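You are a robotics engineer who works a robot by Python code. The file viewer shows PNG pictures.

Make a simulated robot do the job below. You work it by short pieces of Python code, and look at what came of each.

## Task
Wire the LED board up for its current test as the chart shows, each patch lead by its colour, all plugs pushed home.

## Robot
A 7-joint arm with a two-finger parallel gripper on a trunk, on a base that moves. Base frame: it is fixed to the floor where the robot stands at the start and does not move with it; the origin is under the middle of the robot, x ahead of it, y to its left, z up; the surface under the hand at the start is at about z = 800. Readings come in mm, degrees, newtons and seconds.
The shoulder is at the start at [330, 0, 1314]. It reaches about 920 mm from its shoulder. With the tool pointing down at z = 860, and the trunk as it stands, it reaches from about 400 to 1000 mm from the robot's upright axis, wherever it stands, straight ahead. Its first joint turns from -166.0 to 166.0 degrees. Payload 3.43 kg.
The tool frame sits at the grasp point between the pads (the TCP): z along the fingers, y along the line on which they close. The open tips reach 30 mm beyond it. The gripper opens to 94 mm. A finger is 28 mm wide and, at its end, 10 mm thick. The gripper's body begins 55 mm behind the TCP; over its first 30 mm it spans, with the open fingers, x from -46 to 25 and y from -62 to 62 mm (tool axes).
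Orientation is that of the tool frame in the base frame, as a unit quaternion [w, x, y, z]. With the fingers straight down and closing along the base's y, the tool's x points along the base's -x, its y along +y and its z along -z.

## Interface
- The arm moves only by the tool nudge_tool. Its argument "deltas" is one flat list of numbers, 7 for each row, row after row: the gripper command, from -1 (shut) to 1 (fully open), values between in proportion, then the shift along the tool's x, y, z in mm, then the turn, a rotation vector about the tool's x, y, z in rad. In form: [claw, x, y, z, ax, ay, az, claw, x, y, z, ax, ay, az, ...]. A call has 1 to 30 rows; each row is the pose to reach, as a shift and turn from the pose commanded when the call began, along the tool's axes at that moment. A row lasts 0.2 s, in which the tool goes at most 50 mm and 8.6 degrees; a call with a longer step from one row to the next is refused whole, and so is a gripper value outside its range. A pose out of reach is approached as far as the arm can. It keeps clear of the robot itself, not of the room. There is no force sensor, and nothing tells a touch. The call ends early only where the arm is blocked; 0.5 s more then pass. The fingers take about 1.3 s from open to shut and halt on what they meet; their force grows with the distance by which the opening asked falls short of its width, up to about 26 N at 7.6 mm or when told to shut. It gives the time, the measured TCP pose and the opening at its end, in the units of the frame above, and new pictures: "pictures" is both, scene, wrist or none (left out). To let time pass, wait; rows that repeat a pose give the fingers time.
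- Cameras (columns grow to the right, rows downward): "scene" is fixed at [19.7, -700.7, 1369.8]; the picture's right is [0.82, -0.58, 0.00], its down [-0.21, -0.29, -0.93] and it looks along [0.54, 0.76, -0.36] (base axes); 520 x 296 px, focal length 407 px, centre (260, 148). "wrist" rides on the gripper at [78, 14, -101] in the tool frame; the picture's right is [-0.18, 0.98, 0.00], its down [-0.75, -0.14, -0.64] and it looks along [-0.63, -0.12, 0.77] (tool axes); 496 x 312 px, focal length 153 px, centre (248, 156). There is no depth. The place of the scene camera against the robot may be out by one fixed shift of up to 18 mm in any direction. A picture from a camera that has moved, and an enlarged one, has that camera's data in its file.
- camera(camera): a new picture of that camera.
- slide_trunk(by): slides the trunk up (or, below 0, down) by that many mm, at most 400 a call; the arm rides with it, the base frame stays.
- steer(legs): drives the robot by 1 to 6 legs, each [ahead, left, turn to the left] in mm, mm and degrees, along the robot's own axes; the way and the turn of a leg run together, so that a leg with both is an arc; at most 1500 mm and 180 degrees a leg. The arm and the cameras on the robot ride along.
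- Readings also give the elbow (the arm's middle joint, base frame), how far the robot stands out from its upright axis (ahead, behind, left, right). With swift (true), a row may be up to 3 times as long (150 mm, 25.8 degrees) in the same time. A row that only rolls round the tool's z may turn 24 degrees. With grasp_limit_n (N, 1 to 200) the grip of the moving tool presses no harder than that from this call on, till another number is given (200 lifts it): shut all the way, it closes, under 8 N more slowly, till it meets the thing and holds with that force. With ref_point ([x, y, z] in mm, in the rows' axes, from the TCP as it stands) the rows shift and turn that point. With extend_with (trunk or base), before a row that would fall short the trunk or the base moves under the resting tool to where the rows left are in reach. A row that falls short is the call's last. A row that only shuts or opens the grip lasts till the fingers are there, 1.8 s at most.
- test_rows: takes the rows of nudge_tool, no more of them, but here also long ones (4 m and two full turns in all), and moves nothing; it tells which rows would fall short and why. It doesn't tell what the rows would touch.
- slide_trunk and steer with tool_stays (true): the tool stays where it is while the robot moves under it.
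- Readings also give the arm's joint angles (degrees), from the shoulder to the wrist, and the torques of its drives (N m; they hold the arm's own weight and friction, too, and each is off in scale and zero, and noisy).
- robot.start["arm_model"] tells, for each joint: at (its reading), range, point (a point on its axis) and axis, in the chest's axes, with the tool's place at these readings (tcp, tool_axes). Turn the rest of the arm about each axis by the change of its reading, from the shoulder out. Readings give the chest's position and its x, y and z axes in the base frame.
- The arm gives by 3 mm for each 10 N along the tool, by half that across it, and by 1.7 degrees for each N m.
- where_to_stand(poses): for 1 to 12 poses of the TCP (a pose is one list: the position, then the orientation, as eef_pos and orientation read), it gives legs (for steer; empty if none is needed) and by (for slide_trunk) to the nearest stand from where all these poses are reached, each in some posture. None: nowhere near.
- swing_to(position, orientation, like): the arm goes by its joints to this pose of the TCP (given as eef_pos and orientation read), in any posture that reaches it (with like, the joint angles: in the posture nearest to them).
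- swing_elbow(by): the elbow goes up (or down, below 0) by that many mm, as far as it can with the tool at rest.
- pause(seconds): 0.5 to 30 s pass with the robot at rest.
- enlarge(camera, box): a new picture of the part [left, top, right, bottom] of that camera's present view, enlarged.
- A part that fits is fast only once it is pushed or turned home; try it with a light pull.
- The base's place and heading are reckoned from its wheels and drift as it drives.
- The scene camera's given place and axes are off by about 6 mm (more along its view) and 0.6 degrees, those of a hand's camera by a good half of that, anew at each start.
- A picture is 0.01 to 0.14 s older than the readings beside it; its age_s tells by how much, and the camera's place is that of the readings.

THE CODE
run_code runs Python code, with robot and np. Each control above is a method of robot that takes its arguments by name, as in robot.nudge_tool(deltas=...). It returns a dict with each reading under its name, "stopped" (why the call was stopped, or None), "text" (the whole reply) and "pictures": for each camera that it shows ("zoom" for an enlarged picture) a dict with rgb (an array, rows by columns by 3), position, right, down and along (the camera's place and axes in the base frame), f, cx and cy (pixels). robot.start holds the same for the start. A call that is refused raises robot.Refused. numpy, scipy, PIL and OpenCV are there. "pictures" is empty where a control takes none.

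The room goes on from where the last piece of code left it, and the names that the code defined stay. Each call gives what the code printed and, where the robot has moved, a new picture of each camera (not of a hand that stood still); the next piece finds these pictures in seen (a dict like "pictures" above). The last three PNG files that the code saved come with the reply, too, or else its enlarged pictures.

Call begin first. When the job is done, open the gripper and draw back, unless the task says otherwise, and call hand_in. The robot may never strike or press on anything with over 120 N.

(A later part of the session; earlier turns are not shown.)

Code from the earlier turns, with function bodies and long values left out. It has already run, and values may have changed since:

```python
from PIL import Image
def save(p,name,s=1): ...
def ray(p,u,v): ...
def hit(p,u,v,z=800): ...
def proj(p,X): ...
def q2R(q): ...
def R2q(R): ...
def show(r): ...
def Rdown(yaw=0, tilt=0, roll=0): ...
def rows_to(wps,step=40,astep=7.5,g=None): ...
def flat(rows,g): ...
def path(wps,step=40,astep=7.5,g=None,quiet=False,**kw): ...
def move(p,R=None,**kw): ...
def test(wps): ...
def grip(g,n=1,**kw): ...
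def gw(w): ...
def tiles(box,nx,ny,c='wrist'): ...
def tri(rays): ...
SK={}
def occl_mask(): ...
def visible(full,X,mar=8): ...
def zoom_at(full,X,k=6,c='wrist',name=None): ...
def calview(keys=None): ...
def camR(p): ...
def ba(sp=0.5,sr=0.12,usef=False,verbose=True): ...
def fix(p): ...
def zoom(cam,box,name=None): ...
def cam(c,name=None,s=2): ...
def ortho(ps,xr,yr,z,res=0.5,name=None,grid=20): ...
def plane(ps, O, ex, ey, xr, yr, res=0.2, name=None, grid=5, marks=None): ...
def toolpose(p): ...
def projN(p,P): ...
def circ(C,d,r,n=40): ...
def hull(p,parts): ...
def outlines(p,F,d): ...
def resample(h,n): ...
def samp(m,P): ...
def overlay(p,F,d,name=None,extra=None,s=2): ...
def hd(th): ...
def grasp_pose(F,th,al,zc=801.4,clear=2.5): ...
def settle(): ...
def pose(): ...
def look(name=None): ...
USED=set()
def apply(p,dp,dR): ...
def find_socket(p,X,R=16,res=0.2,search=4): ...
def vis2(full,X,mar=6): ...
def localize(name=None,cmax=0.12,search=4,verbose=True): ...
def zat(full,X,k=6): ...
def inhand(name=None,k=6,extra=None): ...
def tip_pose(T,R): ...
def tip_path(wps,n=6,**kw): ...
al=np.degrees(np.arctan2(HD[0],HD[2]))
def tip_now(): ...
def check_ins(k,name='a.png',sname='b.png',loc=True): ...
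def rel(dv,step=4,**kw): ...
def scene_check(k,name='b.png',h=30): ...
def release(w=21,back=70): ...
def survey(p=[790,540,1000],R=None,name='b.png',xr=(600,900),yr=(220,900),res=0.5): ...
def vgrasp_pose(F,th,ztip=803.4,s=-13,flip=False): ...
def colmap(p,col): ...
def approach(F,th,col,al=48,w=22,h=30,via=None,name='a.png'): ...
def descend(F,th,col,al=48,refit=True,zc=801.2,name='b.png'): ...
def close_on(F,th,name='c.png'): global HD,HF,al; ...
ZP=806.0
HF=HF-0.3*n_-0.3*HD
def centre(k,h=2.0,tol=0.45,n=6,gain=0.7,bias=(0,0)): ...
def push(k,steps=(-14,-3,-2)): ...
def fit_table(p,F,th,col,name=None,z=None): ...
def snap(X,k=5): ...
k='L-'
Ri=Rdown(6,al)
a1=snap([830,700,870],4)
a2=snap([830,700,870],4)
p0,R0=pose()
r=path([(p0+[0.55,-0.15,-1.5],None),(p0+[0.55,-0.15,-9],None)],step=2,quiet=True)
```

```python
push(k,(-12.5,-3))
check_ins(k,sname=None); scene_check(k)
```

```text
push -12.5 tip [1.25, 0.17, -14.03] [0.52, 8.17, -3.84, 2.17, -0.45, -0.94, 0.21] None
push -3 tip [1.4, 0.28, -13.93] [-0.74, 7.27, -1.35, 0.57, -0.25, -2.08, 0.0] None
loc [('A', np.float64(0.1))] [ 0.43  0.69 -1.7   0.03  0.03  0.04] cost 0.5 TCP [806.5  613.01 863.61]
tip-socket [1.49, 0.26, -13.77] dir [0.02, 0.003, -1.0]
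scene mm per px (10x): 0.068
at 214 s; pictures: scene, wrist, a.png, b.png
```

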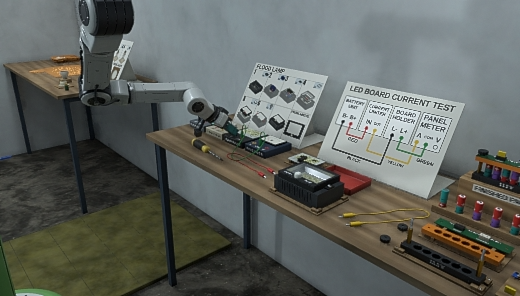

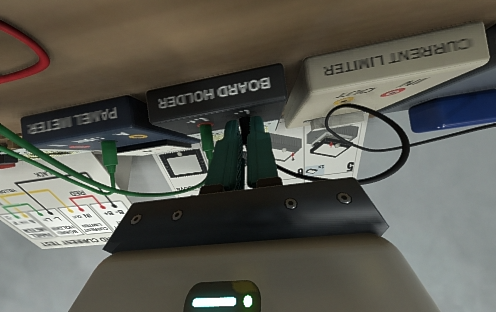

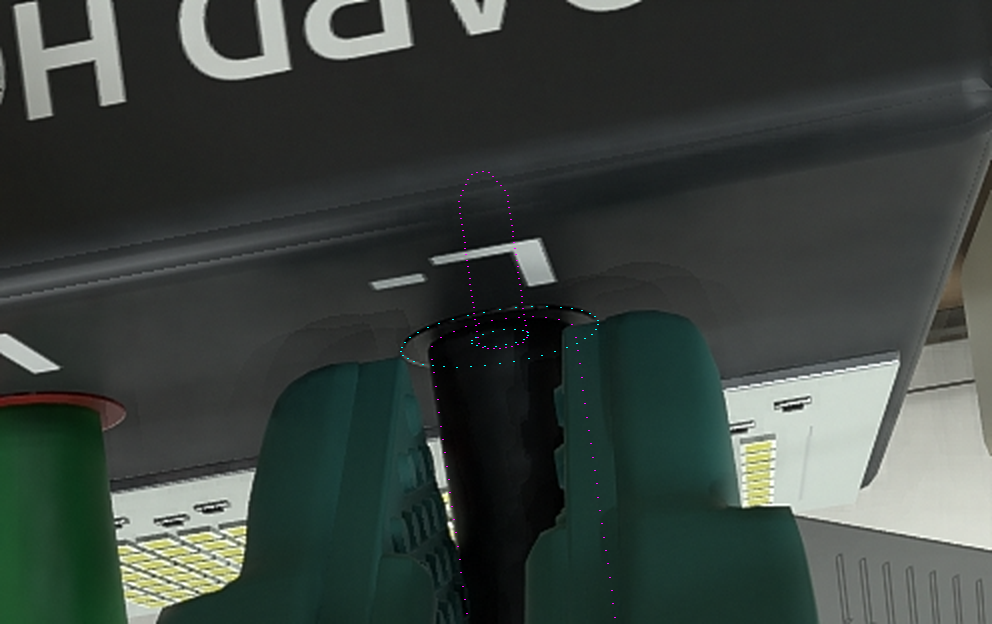

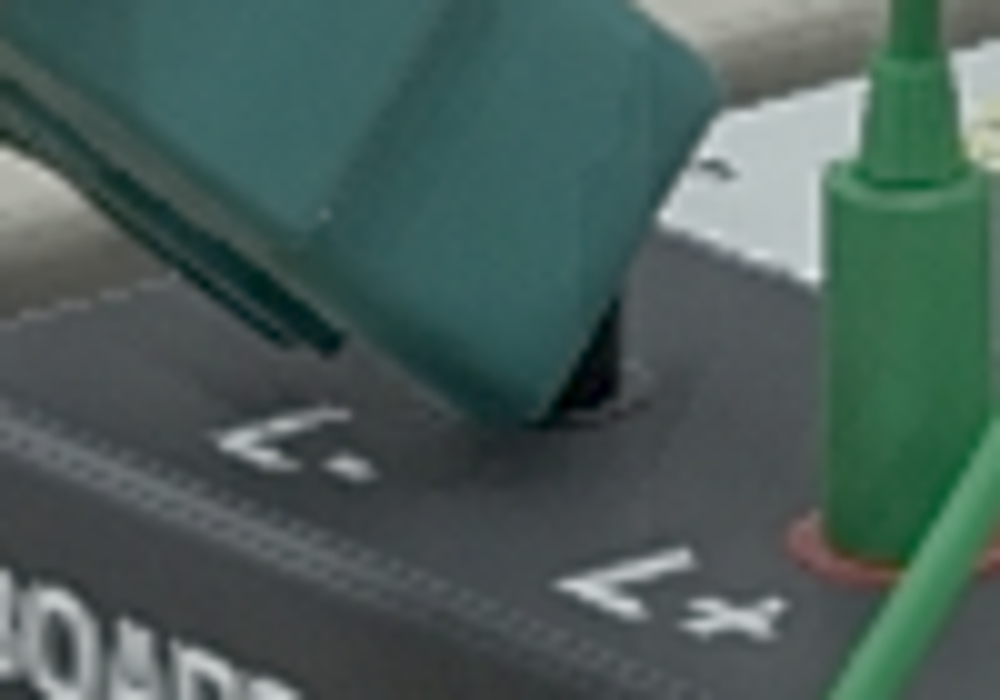

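```python
rel([0,0,6.5],step=2); release(); USED.add('L-')
full=look(); z=zoom_at(full,SK[k]+[0,0,18],5,name='a.png')
p0,R0=pose(); move(p0-R0[:,2]*50+[0,0,50],None,step=15,quiet=True)
move([760,730,990],Rdown(15,25),quiet=True); fA=localize(); zA=zat(fA,[840,730,860],2.5); save(zA,'a.png',2)
T=survey([880,730,1040],Rdown(15,-10),xr=(720,980),yr=(520,940),res=0.35)
zoom_at(cam('scene'),[820,720,850],5,'scene','c.png');
```

```text
width 21.4 None
loc [('A', np.float64(0.02)), ('IN', np.float64(0.01)), ('B+', np.float64(0.02)), ('V', np.float64(0.09))] [ 0.71  0.17  0.12  0.01 -0.    0.01] cost 0.5 TCP [762.51 730.88 990.71]
t 221.9 pos [880.1, 732.3, 1038.8] q [-0.086, -0.133, 0.987, -0.013] w 93.8 stop None
   J [-50.9, 81.6, 83.7, 34.6, -80.0, -96.6, 1.2] elb [591.0, 675.4, 1266.3] base [0.8, 412.0, 0.3] chest [331.5, 414.7, 1318.2]
at 222 s; pictures: scene, wrist, a.png, b.png, c.png
```

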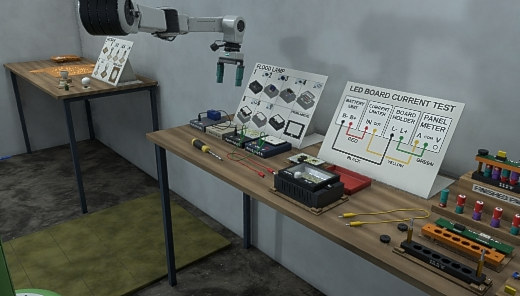

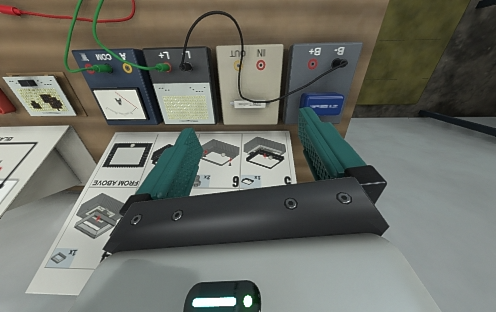

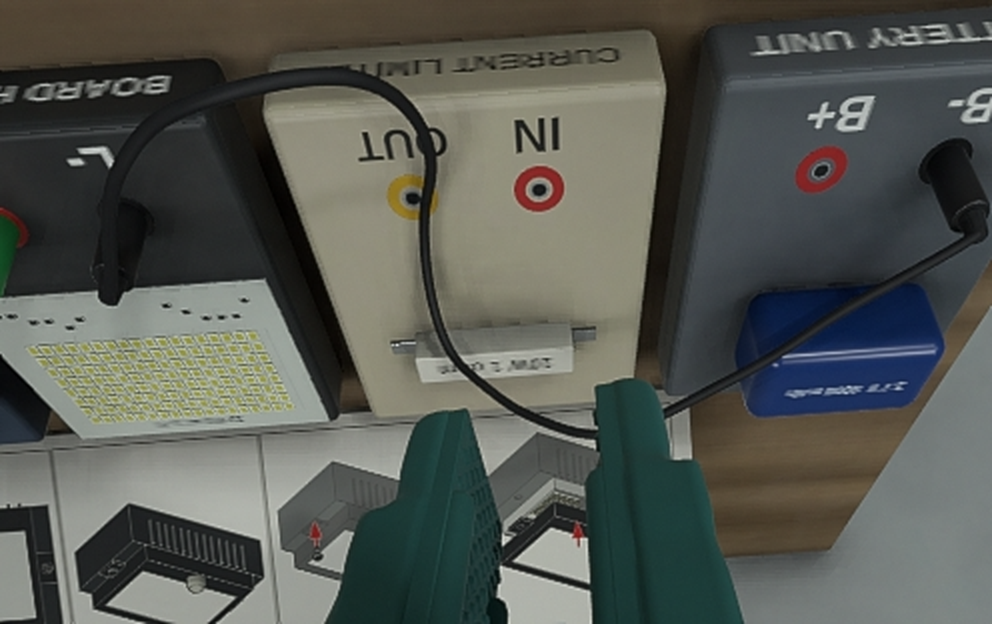

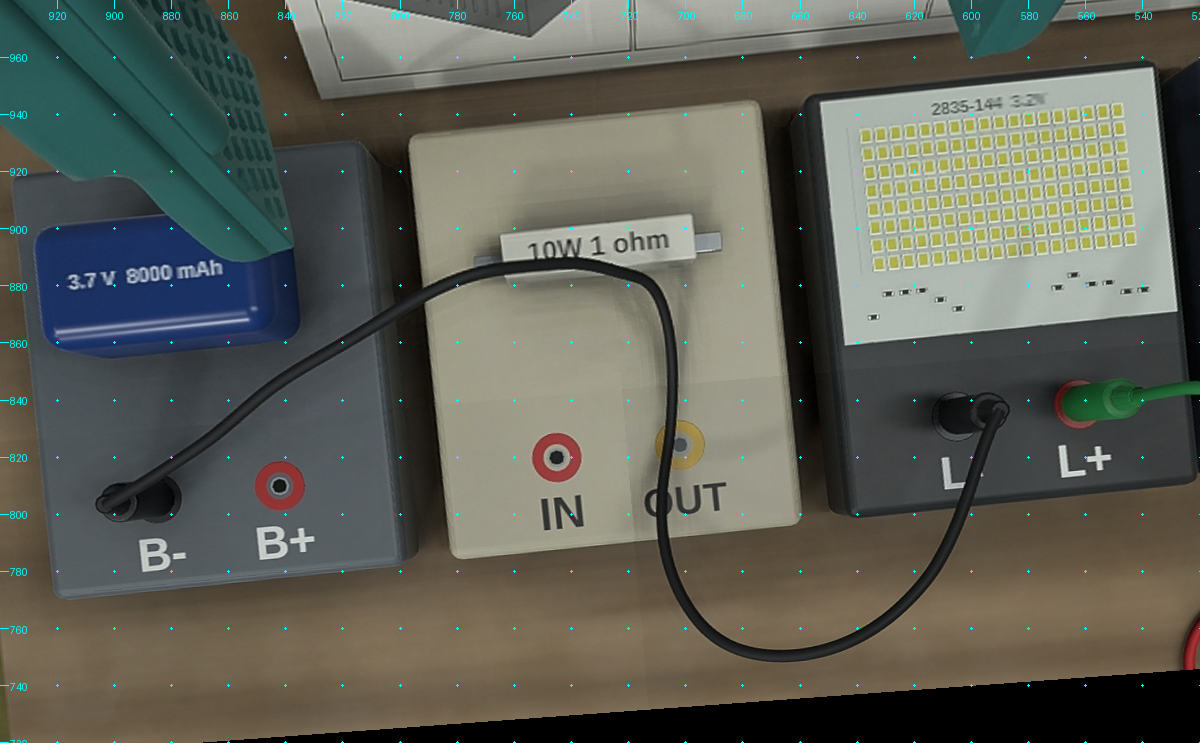

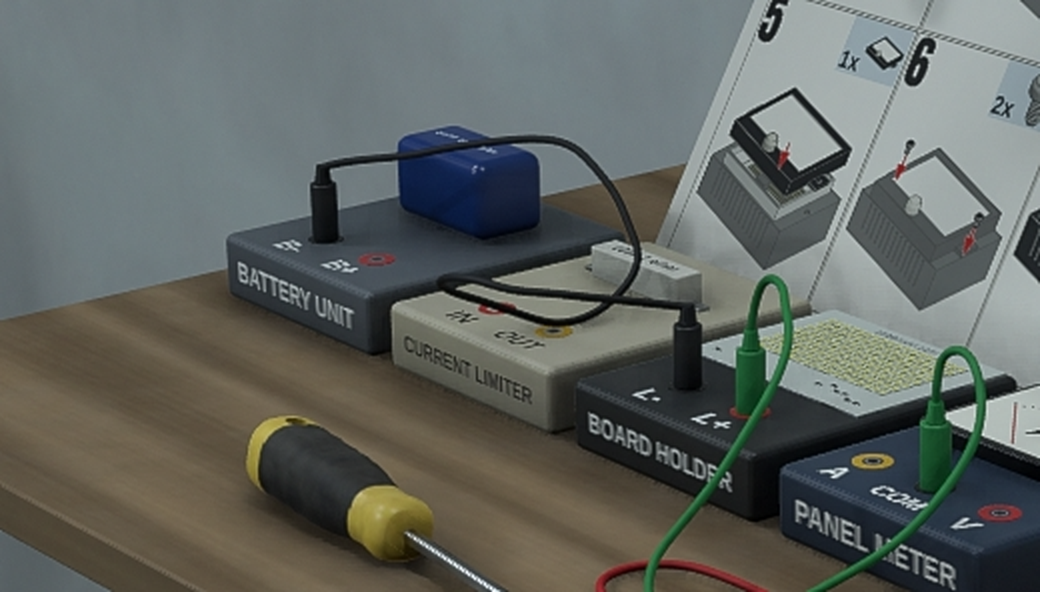

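```python
R=Rdown(6,0)
path([([815,738,980],R),([815,738,900],R)],g=gw(2),step=25,quiet=True); full=localize()
move([815,738,864],R,step=8,quiet=True); full=localize()
a1=snap([820,700,860],5)
r=move([821,672,863.5],R,step=6); 
a2=snap([820,700,860],5)
move([819,690,866],R,step=6,quiet=True); move([819,690,960],R,step=20,quiet=True)
Image.fromarray(np.vstack([a1,a2])).resize((780,888),Image.LANCZOS).save('a.png')
T=survey([860,730,1040],Rdown(15,-10),xr=(700,960),yr=(520,940),res=0.35)
zoom_at(cam('scene'),[820,720,850],5,'scene','c.png');
```

```text
loc [('A', np.float64(0.02)), ('B+', np.float64(0.02))] [-0.08 -0.95  0.5  -0.03  0.02  0.06] cost 0.5 TCP [813.56 737.73 901.11]
loc [('A', np.float64(0.03)), ('B+', np.float64(0.02))] [-0.11  0.88  0.92  0.07 -0.    0.1 ] cost 1.6 TCP [814.73 738.31 864.22]
t 228.2 pos [820.3, 669.5, 862.7] q [0.0, -0.053, 0.999, 0.002] w 3.2 stop None
   J [-65.3, 65.4, 93.4, 62.8, -68.9, -76.2, -6.8] elb [502.8, 701.8, 1159.4] base [0.9, 412.0, 0.3] chest [331.4, 413.8, 1315.7]
t 232.4 pos [861.8, 727.9, 1043.0] q [-0.089, -0.127, 0.988, -0.013] w 94.3 stop None
   J [-55.3, 81.1, 84.2, 43.1, -80.3, -97.8, -2.2] elb [570.2, 692.8, 1264.4] base [0.9, 412.0, 0.3] chest [331.4, 412.9, 1318.9]
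at 232 s; pictures: scene, wrist, a.png, b.png, c.png
```

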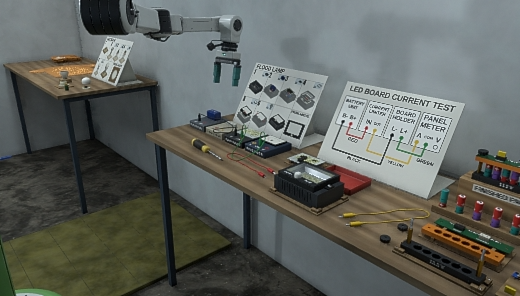

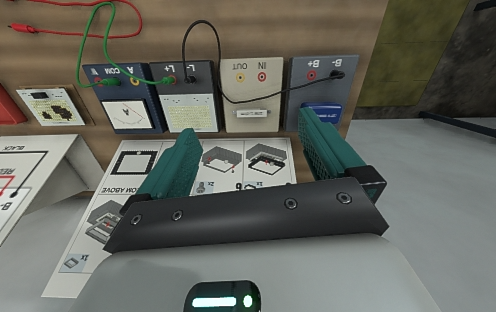

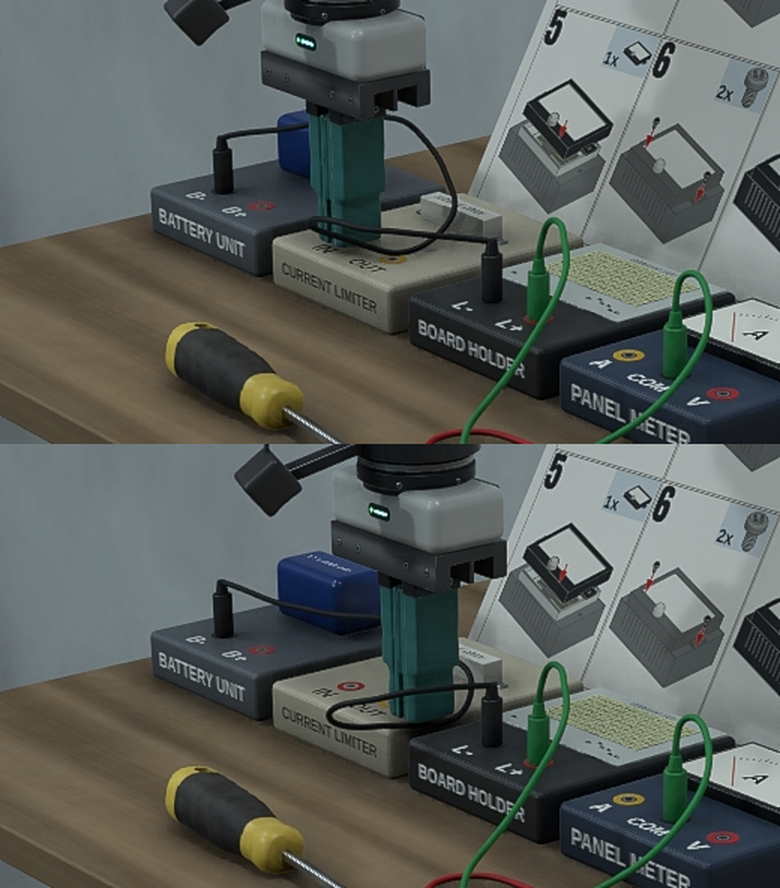

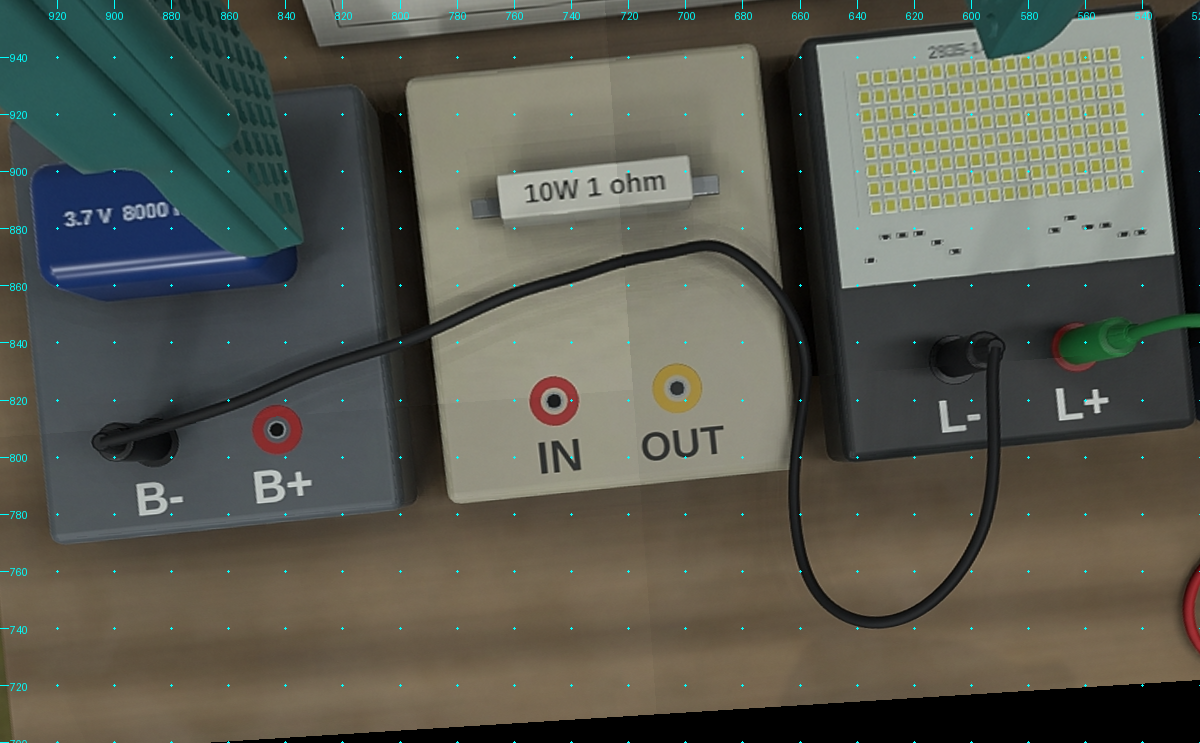

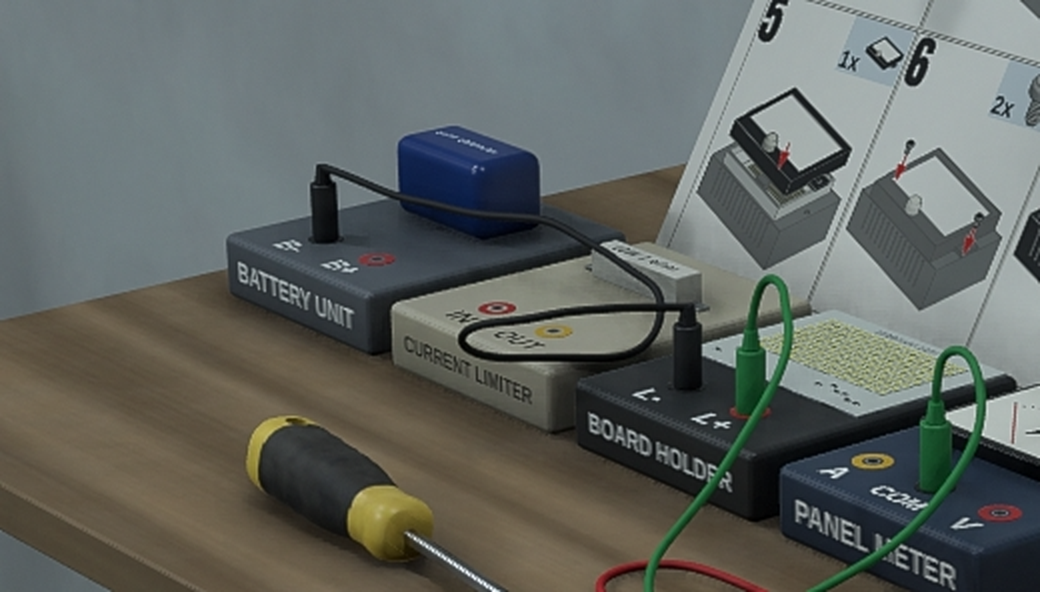

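```python
move([780,380,1000],Rdown(50,-10),quiet=True)
full=localize()
T=[zat(full,X,3) for X in ([750,270,806],[750,380,806],[750,480,806])]
ortho(T,(670,830),(210,560),805,0.28,'b.png',10);
```

```text
loc [('A', np.float64(0.01))] [-0.53 -0.1   0.16  0.05 -0.01  0.01] cost 0.2 TCP [781.1  380.47 998.07]
at 235 s; pictures: scene, wrist, b.png
```

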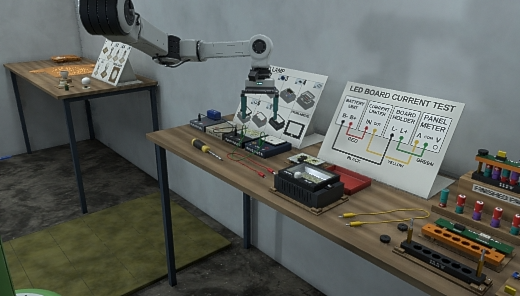

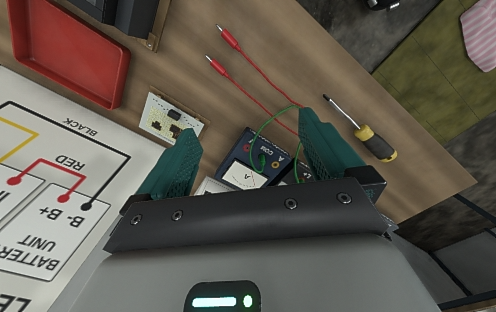

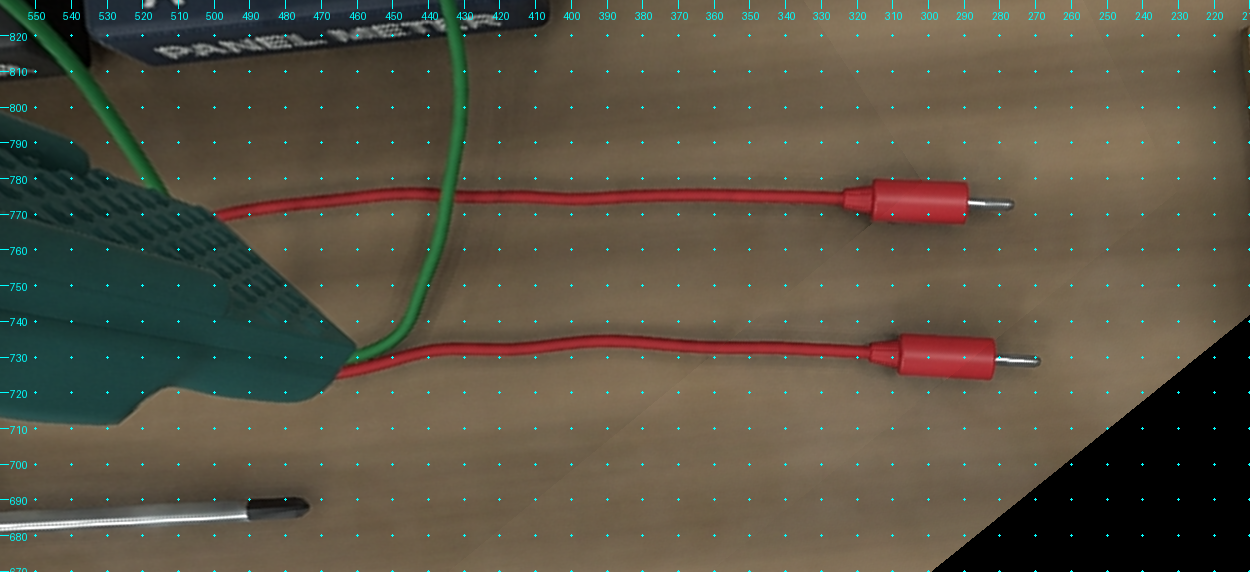

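```python
Fr,thr=approach(np.array([729.5,281.8,ZP]),-92.5,'red',w=26)
Fr,thr=descend(Fr,thr,'red')
```

```text
t 236.9 pos [728.9, 315.0, 862.5] q [-0.26, -0.647, 0.672, -0.248] w 26.7 stop None
   J [-69.5, 37.4, 94.6, 89.5, -78.0, -73.2, -104.3] elb [441.7, 608.0, 1021.7] base [0.8, 412.0, 0.3] chest [332.1, 413.3, 1316.6]
loc [] [-0.55 -0.54  0.27  0.    0.    0.  ] cost 0.0 TCP [729.45 315.54 862.23]
plug F [729.31, 282.65, 806.0] heading -93.2 score 0.54
loc [] [-0.08 -0.29  1.26  0.    0.    0.  ] cost 0.0 TCP [731.38 314.09 838.94]
plug F [728.97, 281.82, 806.0] heading -93.2 score 0.55
loc [] [ 0.44 -0.75  0.3   0.    0.    0.  ] cost 0.0 TCP [730.06 314.75 833.  ]
left to go [0.75, -0.01, -0.14] corner [729.4 305.  801.4]
at 240 s; pictures: scene, wrist, a.png, b.png
```

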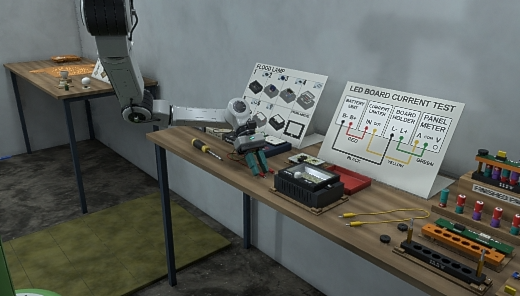

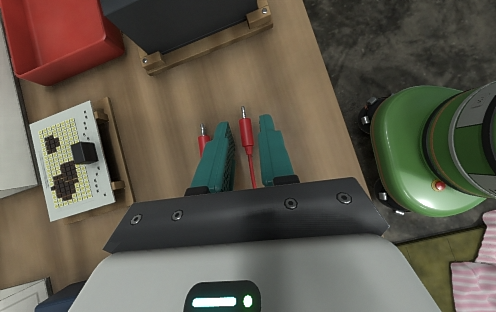

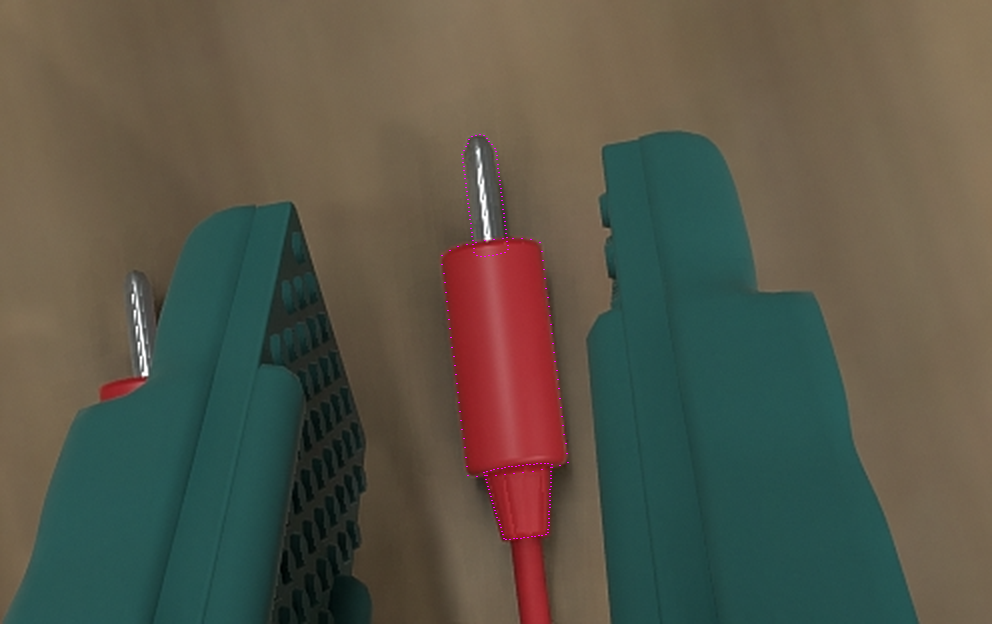

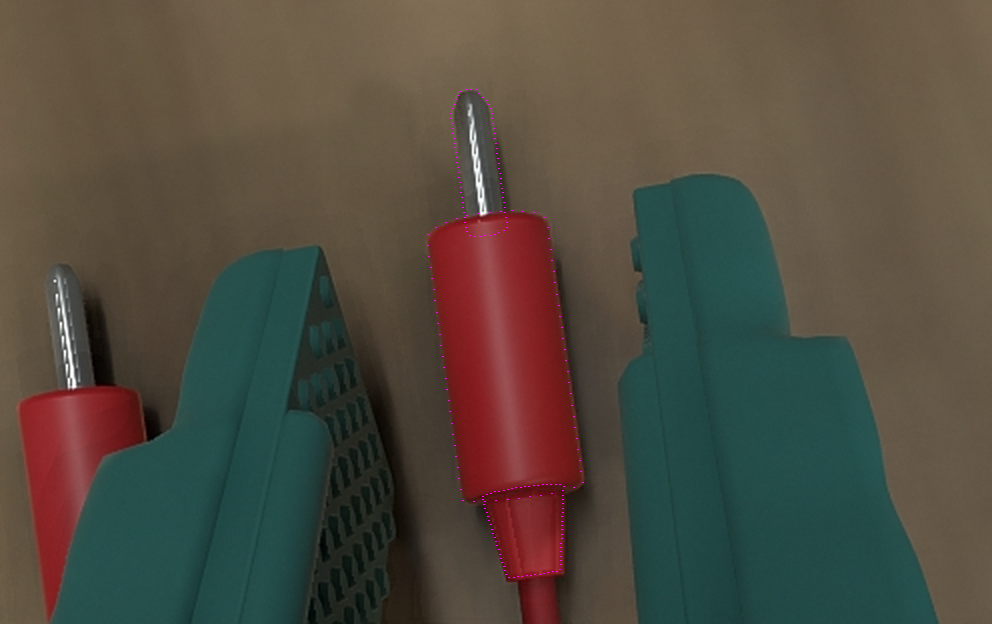

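```python
close_on(Fr,thr,'a.png')
p0,R0=pose()
r=move(p0+[-10,5,60],None,step=12,quiet=True)
wps=[([680,380,940],Rdown(70,-42)),([650,470,990],Rdown(35,-42)),([640,570,1010],Rdown(-5,-42))]
r=path(wps,step=18,astep=6)
zoom_at(cam('scene'),[730,500,880],3,'scene','b.png');
if not r['stopped']:
    r=path([([665,690,990],Rdown(-50,-42)),([690,790,950],Rdown(-80,-42))],step=15,astep=6)
    zoom_at(cam('scene'),[730,560,860],3,'scene','c.png');
```

```text
width 10.8 None
loc [] [ 0.38 -0.25  0.64  0.    0.    0.  ] cost 0.0 TCP [730.02 314.75 833.16]
HF [6.25, -0.9, 42.23] [0.742, -0.003, 0.67]
t 246.6 pos [641.0, 570.7, 1010.1] q [-0.36, 0.042, 0.932, 0.017] w 10.7 stop None
   J [-65.1, 84.1, 110.9, 91.9, -99.8, -108.5, -23.8] elb [518.0, 728.8, 1261.6] base [0.9, 412.0, 0.3] chest [331.0, 413.3, 1314.6]
t 250.8 pos [688.9, 789.2, 951.1] q [-0.273, 0.599, 0.716, 0.231] w 10.7 stop None
   J [-78.0, 82.7, 110.8, 94.1, -44.9, -92.8, 55.1] elb [444.5, 763.9, 1259.5] base [0.9, 412.0, 0.3] chest [330.7, 414.1, 1318.8]
at 251 s; pictures: scene, wrist, a.png, b.png, c.png
```

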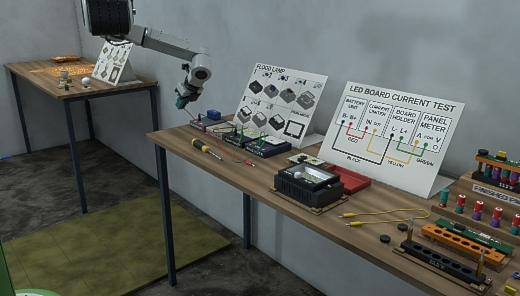

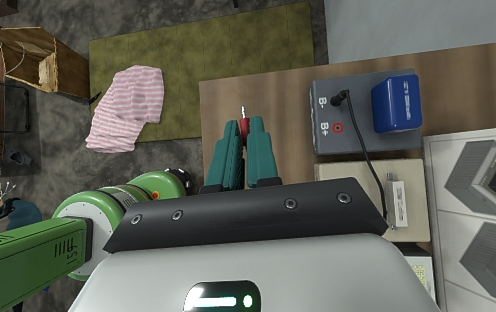

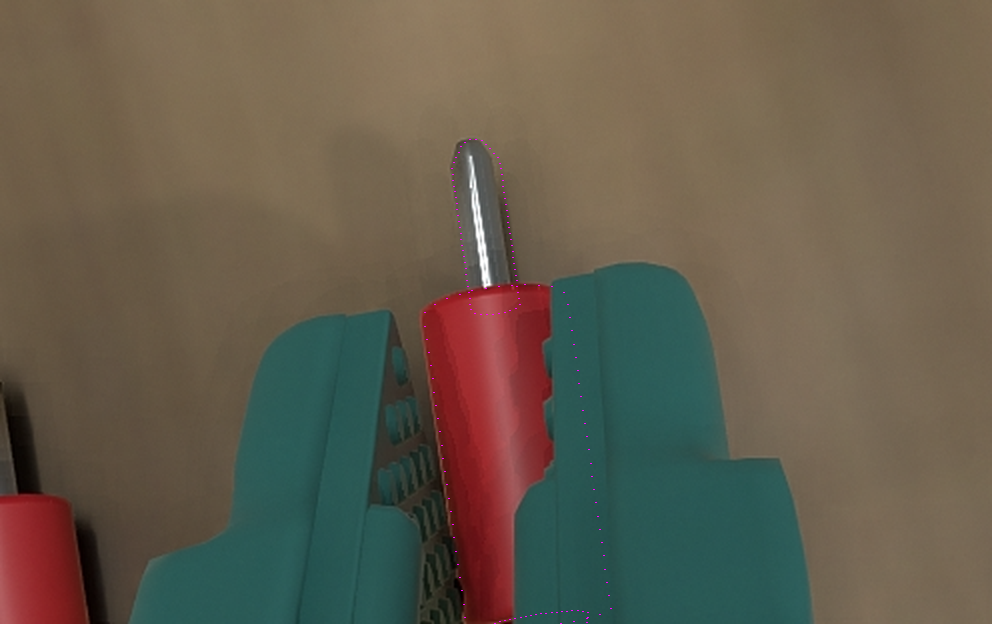

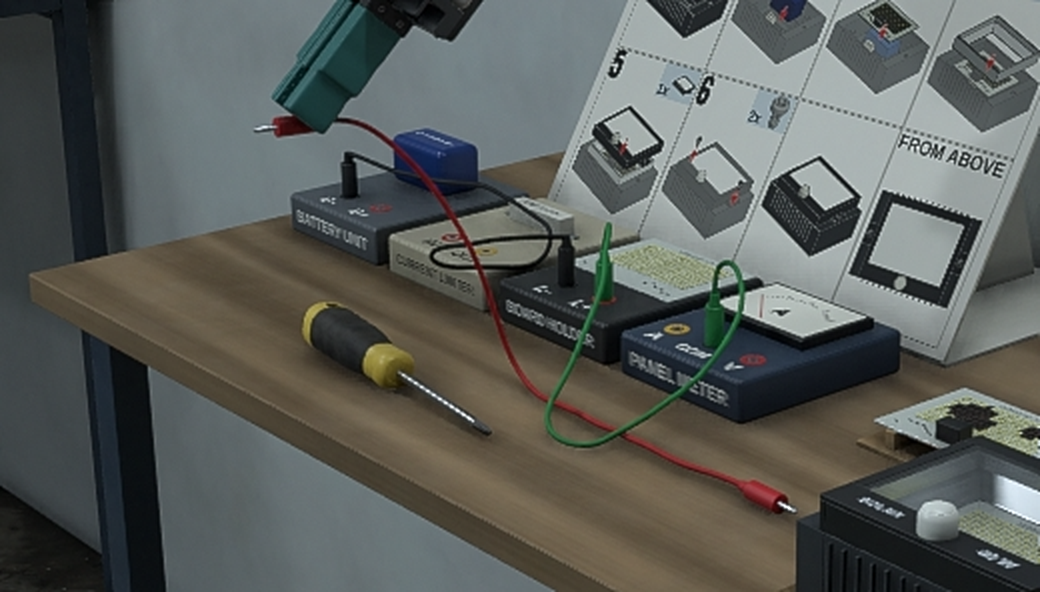

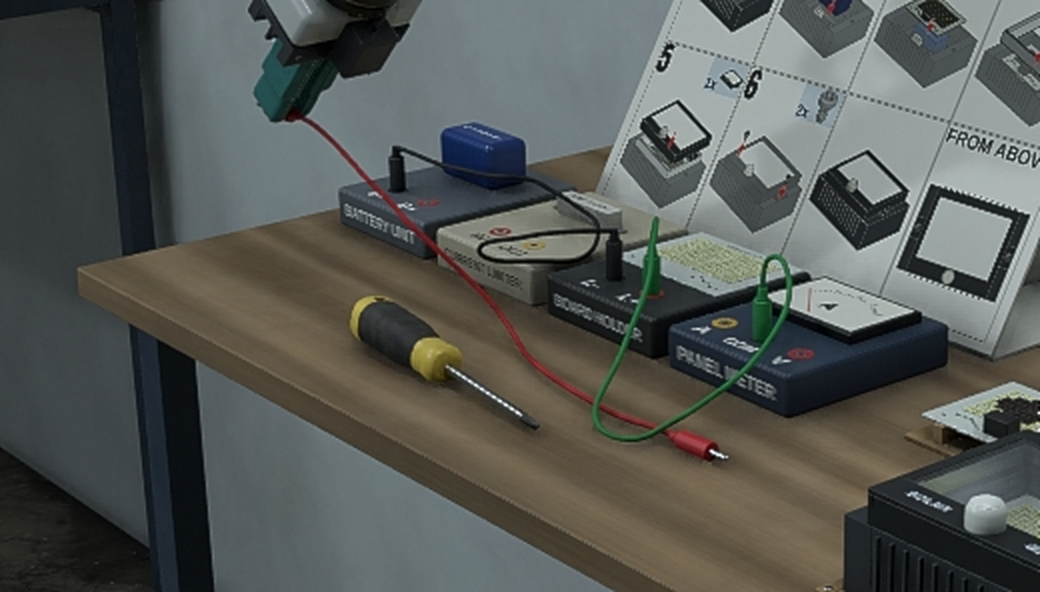

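```python
r=path([([680,880,940],Rdown(-80,-42))],step=10)
a1=snap([740,520,820],5)
r=path([([680,965,935],Rdown(-82,-42))],step=10)
s=cam('scene'); z=zoom_at(s,[740,560,820],5,'scene','b.png')
Image.fromarray(a1).resize((1040,592),Image.LANCZOS).save('a.png')
ortho([z],(660,840),(440,760),806,0.4,'c.png');
```

```text
t 253.5 pos [681.3, 880.2, 939.6] q [-0.273, 0.6, 0.715, 0.231] w 10.7 stop None
   J [-81.9, 82.2, 110.9, 82.3, -43.5, -82.1, 66.2] elb [416.1, 771.6, 1255.9] base [0.8, 412.0, 0.3] chest [330.7, 414.2, 1318.8]
t 255.7 pos [679.7, 966.3, 935.4] q [-0.27, 0.613, 0.705, 0.233] w 10.7 stop None
   J [-82.3, 81.0, 108.8, 67.0, -44.2, -71.3, 79.7] elb [413.2, 770.4, 1247.6] base [0.8, 412.0, 0.3] chest [330.7, 414.2, 1318.8]
at 256 s; pictures: scene, wrist, b.png, a.png, c.png
```

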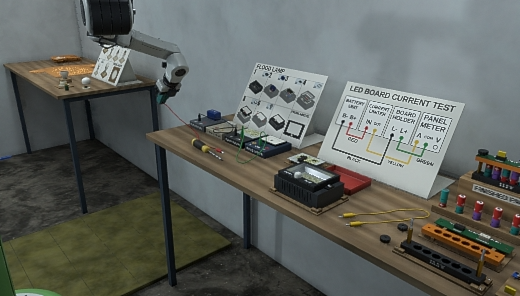

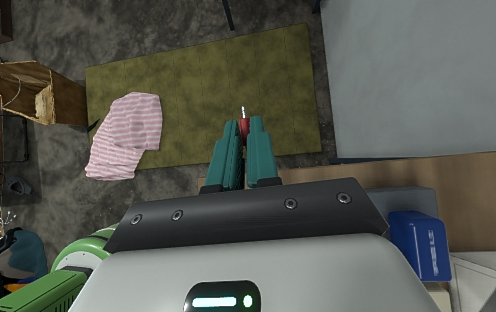

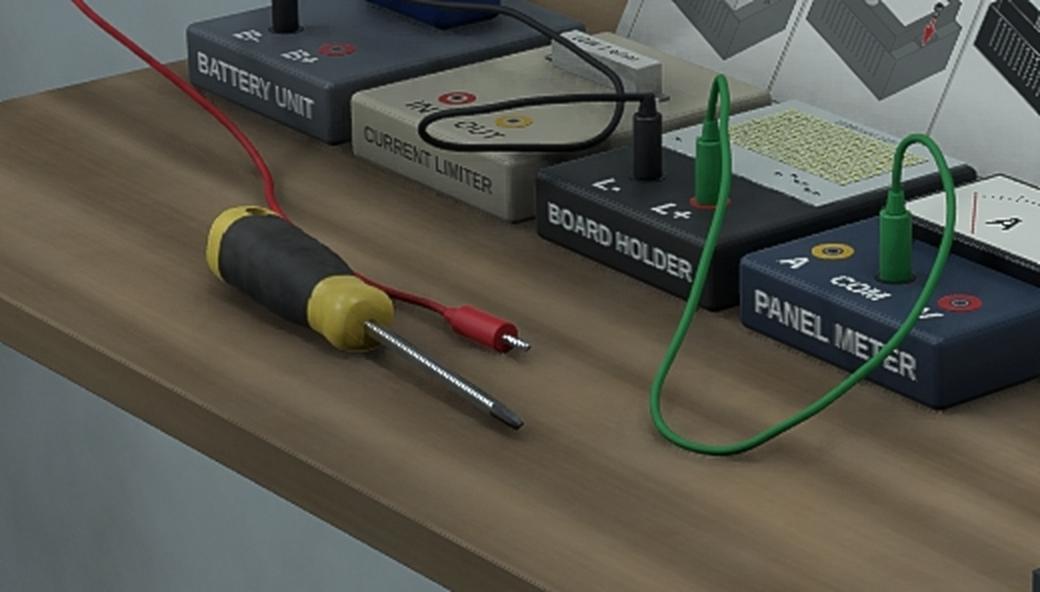

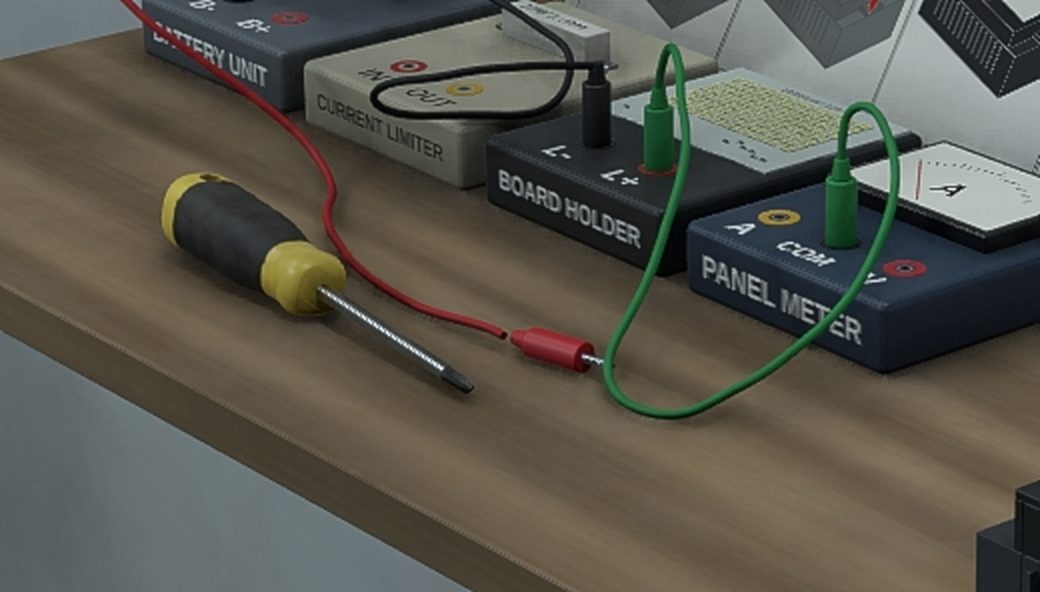

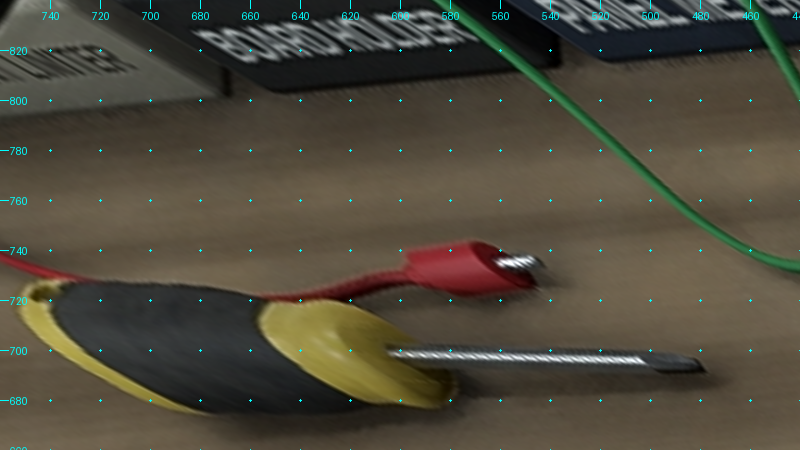

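```python
k='B+'; Ri=Rdown(4,al); HF[1]=-0.1
wps=[([690,920,925],Rdown(-70,-15)),([710,870,920],Rdown(-40,25)),([750,845,905],Rdown(-5,al)),(SK[k]+[-8,0,50],Ri),(SK[k]+[0,0,12],Ri)]
r=tip_path(wps,step=15,astep=6)
check_ins(k,sname=None); scene_check(k)
zoom_at(cam('scene'),[770,720,850],4,'scene','c.png');
```

```text
t 267.2 pos [782.8, 833.3, 887.7] q [0.406, -0.033, 0.913, 0.015] w 10.7 stop None
   J [-97.6, 45.6, 79.7, 69.1, -74.1, -41.2, 40.4] elb [332.4, 686.5, 1061.2] base [0.8, 412.0, 0.3] chest [331.0, 413.6, 1318.0]
loc [('IN', np.float64(0.18)), ('B+', np.float64(0.06))] [ 0.04 -0.29  0.19  0.04 -0.   -0.05] cost 0.3 TCP [782.26 833.2  887.96]
tip-socket [0.4, 0.97, 11.1] dir [0.001, 0.002, -1.0]
scene mm per px (10x): 0.0744
at 267 s; pictures: scene, wrist, a.png, b.png, c.png
```

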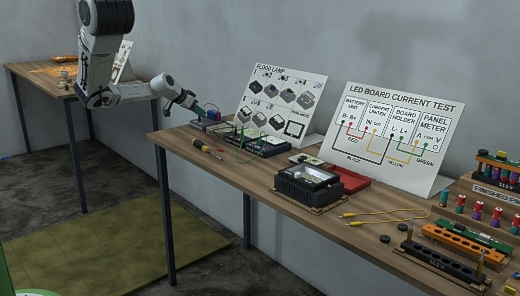

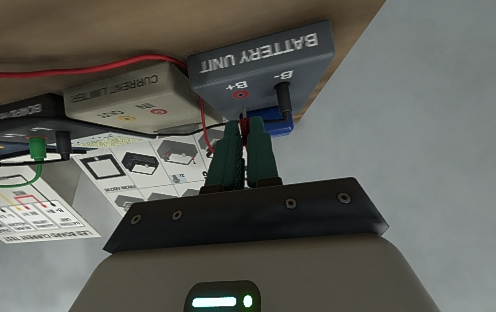

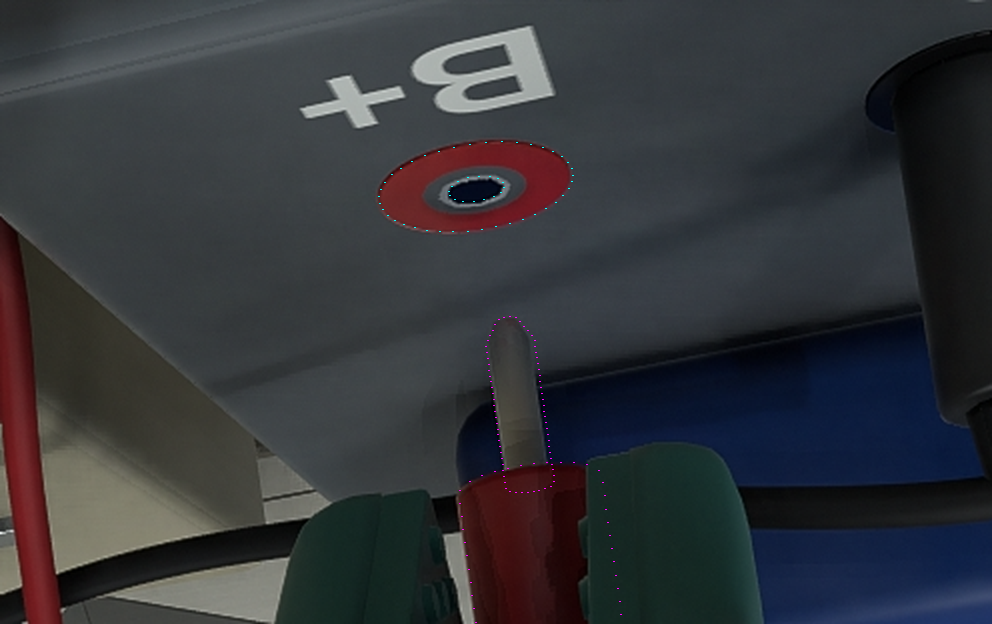

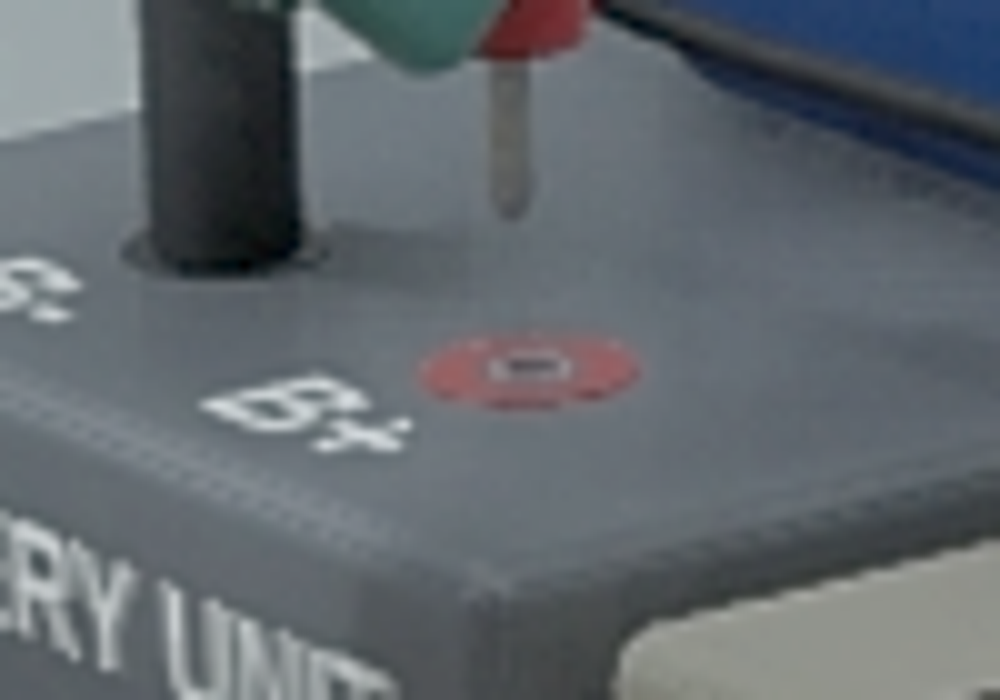

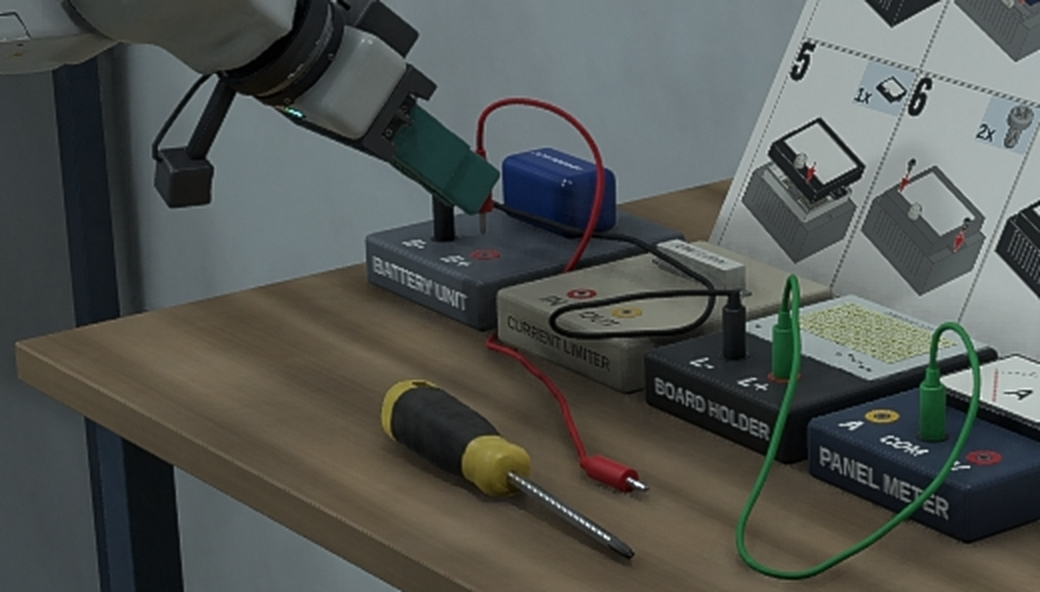

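```python
centre(k,n=3,gain=0.85,bias=(0.5,0))
check_ins(k,sname=None); scene_check(k)
```

```text
err [0.98, -0.19, 2.98]
  err [0.24, 0.43, 1.54]
  err [0.47, -0.58, 2.81]
loc [('B+', np.float64(0.09))] [ 0.23 -0.05 -0.25  0.    0.01  0.  ] cost 0.0 TCP [782.35 831.59 879.68]
tip-socket [0.47, -0.58, 2.81] dir [0.001, 0.003, -1.0]
scene mm per px (10x): 0.0744
at 269 s; pictures: scene, wrist, a.png, b.png
```

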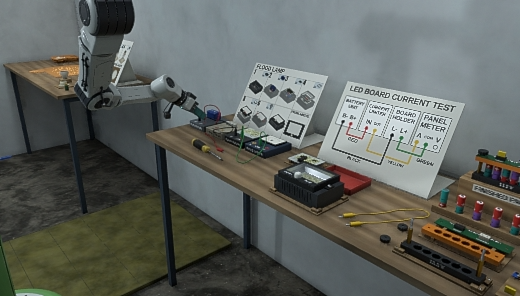

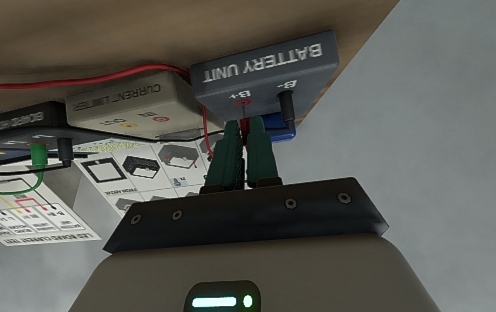

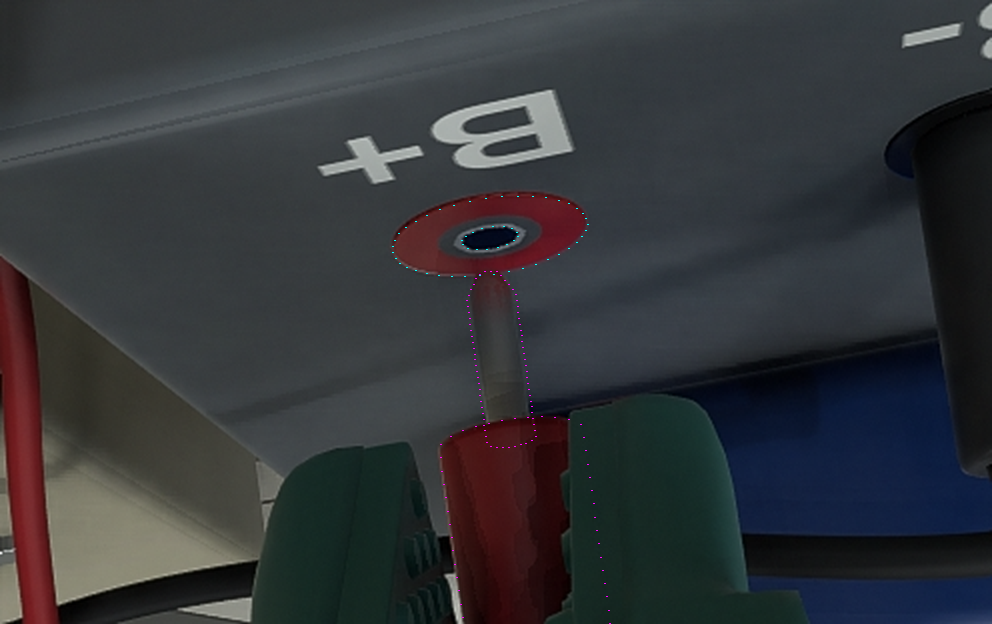

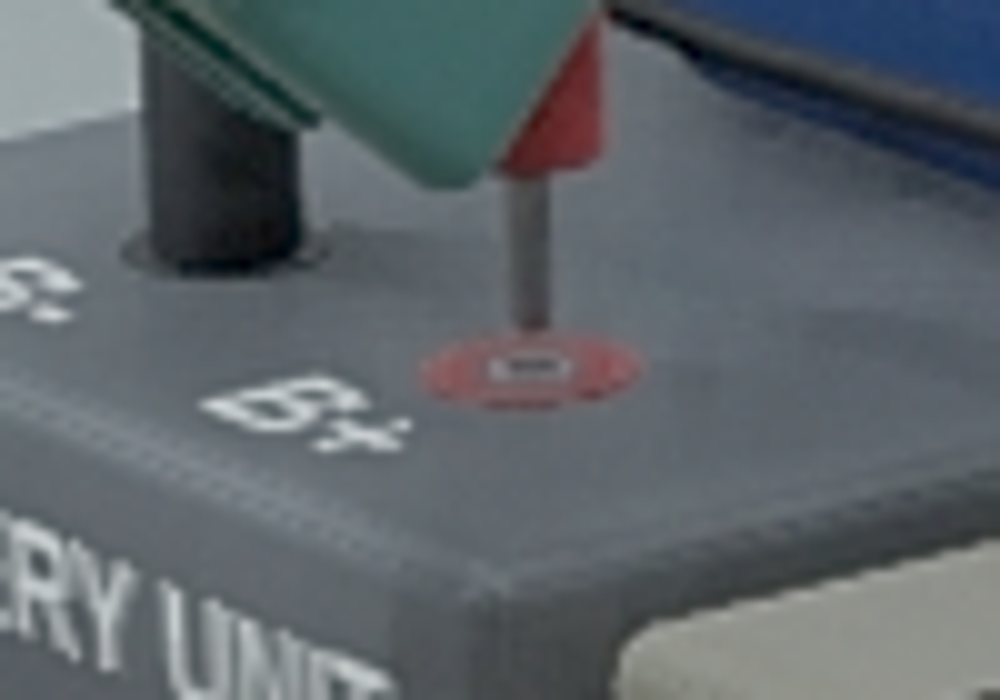

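```python
def enter(k,dx,dy,h):
    p0,R0=pose(); r=path([(p0+[dx,dy,-(h-1.3)],None),(p0+[dx,dy,-(h+6)],None)],step=2,quiet=True); print(r['joint torques'],r['stopped'])
    check_ins(k,sname=None); scene_check(k)
enter(k,0.05,0.35,2.8)
```

```text
[-1.05, 11.34, -7.26, 5.25, -0.63, 0.18, 0.11] None
loc [] [ 0.98 -0.38  0.03  0.    0.    0.  ] cost 0.0 TCP [782.72 831.48 871.67]
tip-socket [0.96, -0.73, -5.13] dir [0.003, 0.002, -1.0]
scene mm per px (10x): 0.0744
at 271 s; pictures: scene, wrist, a.png, b.png
```

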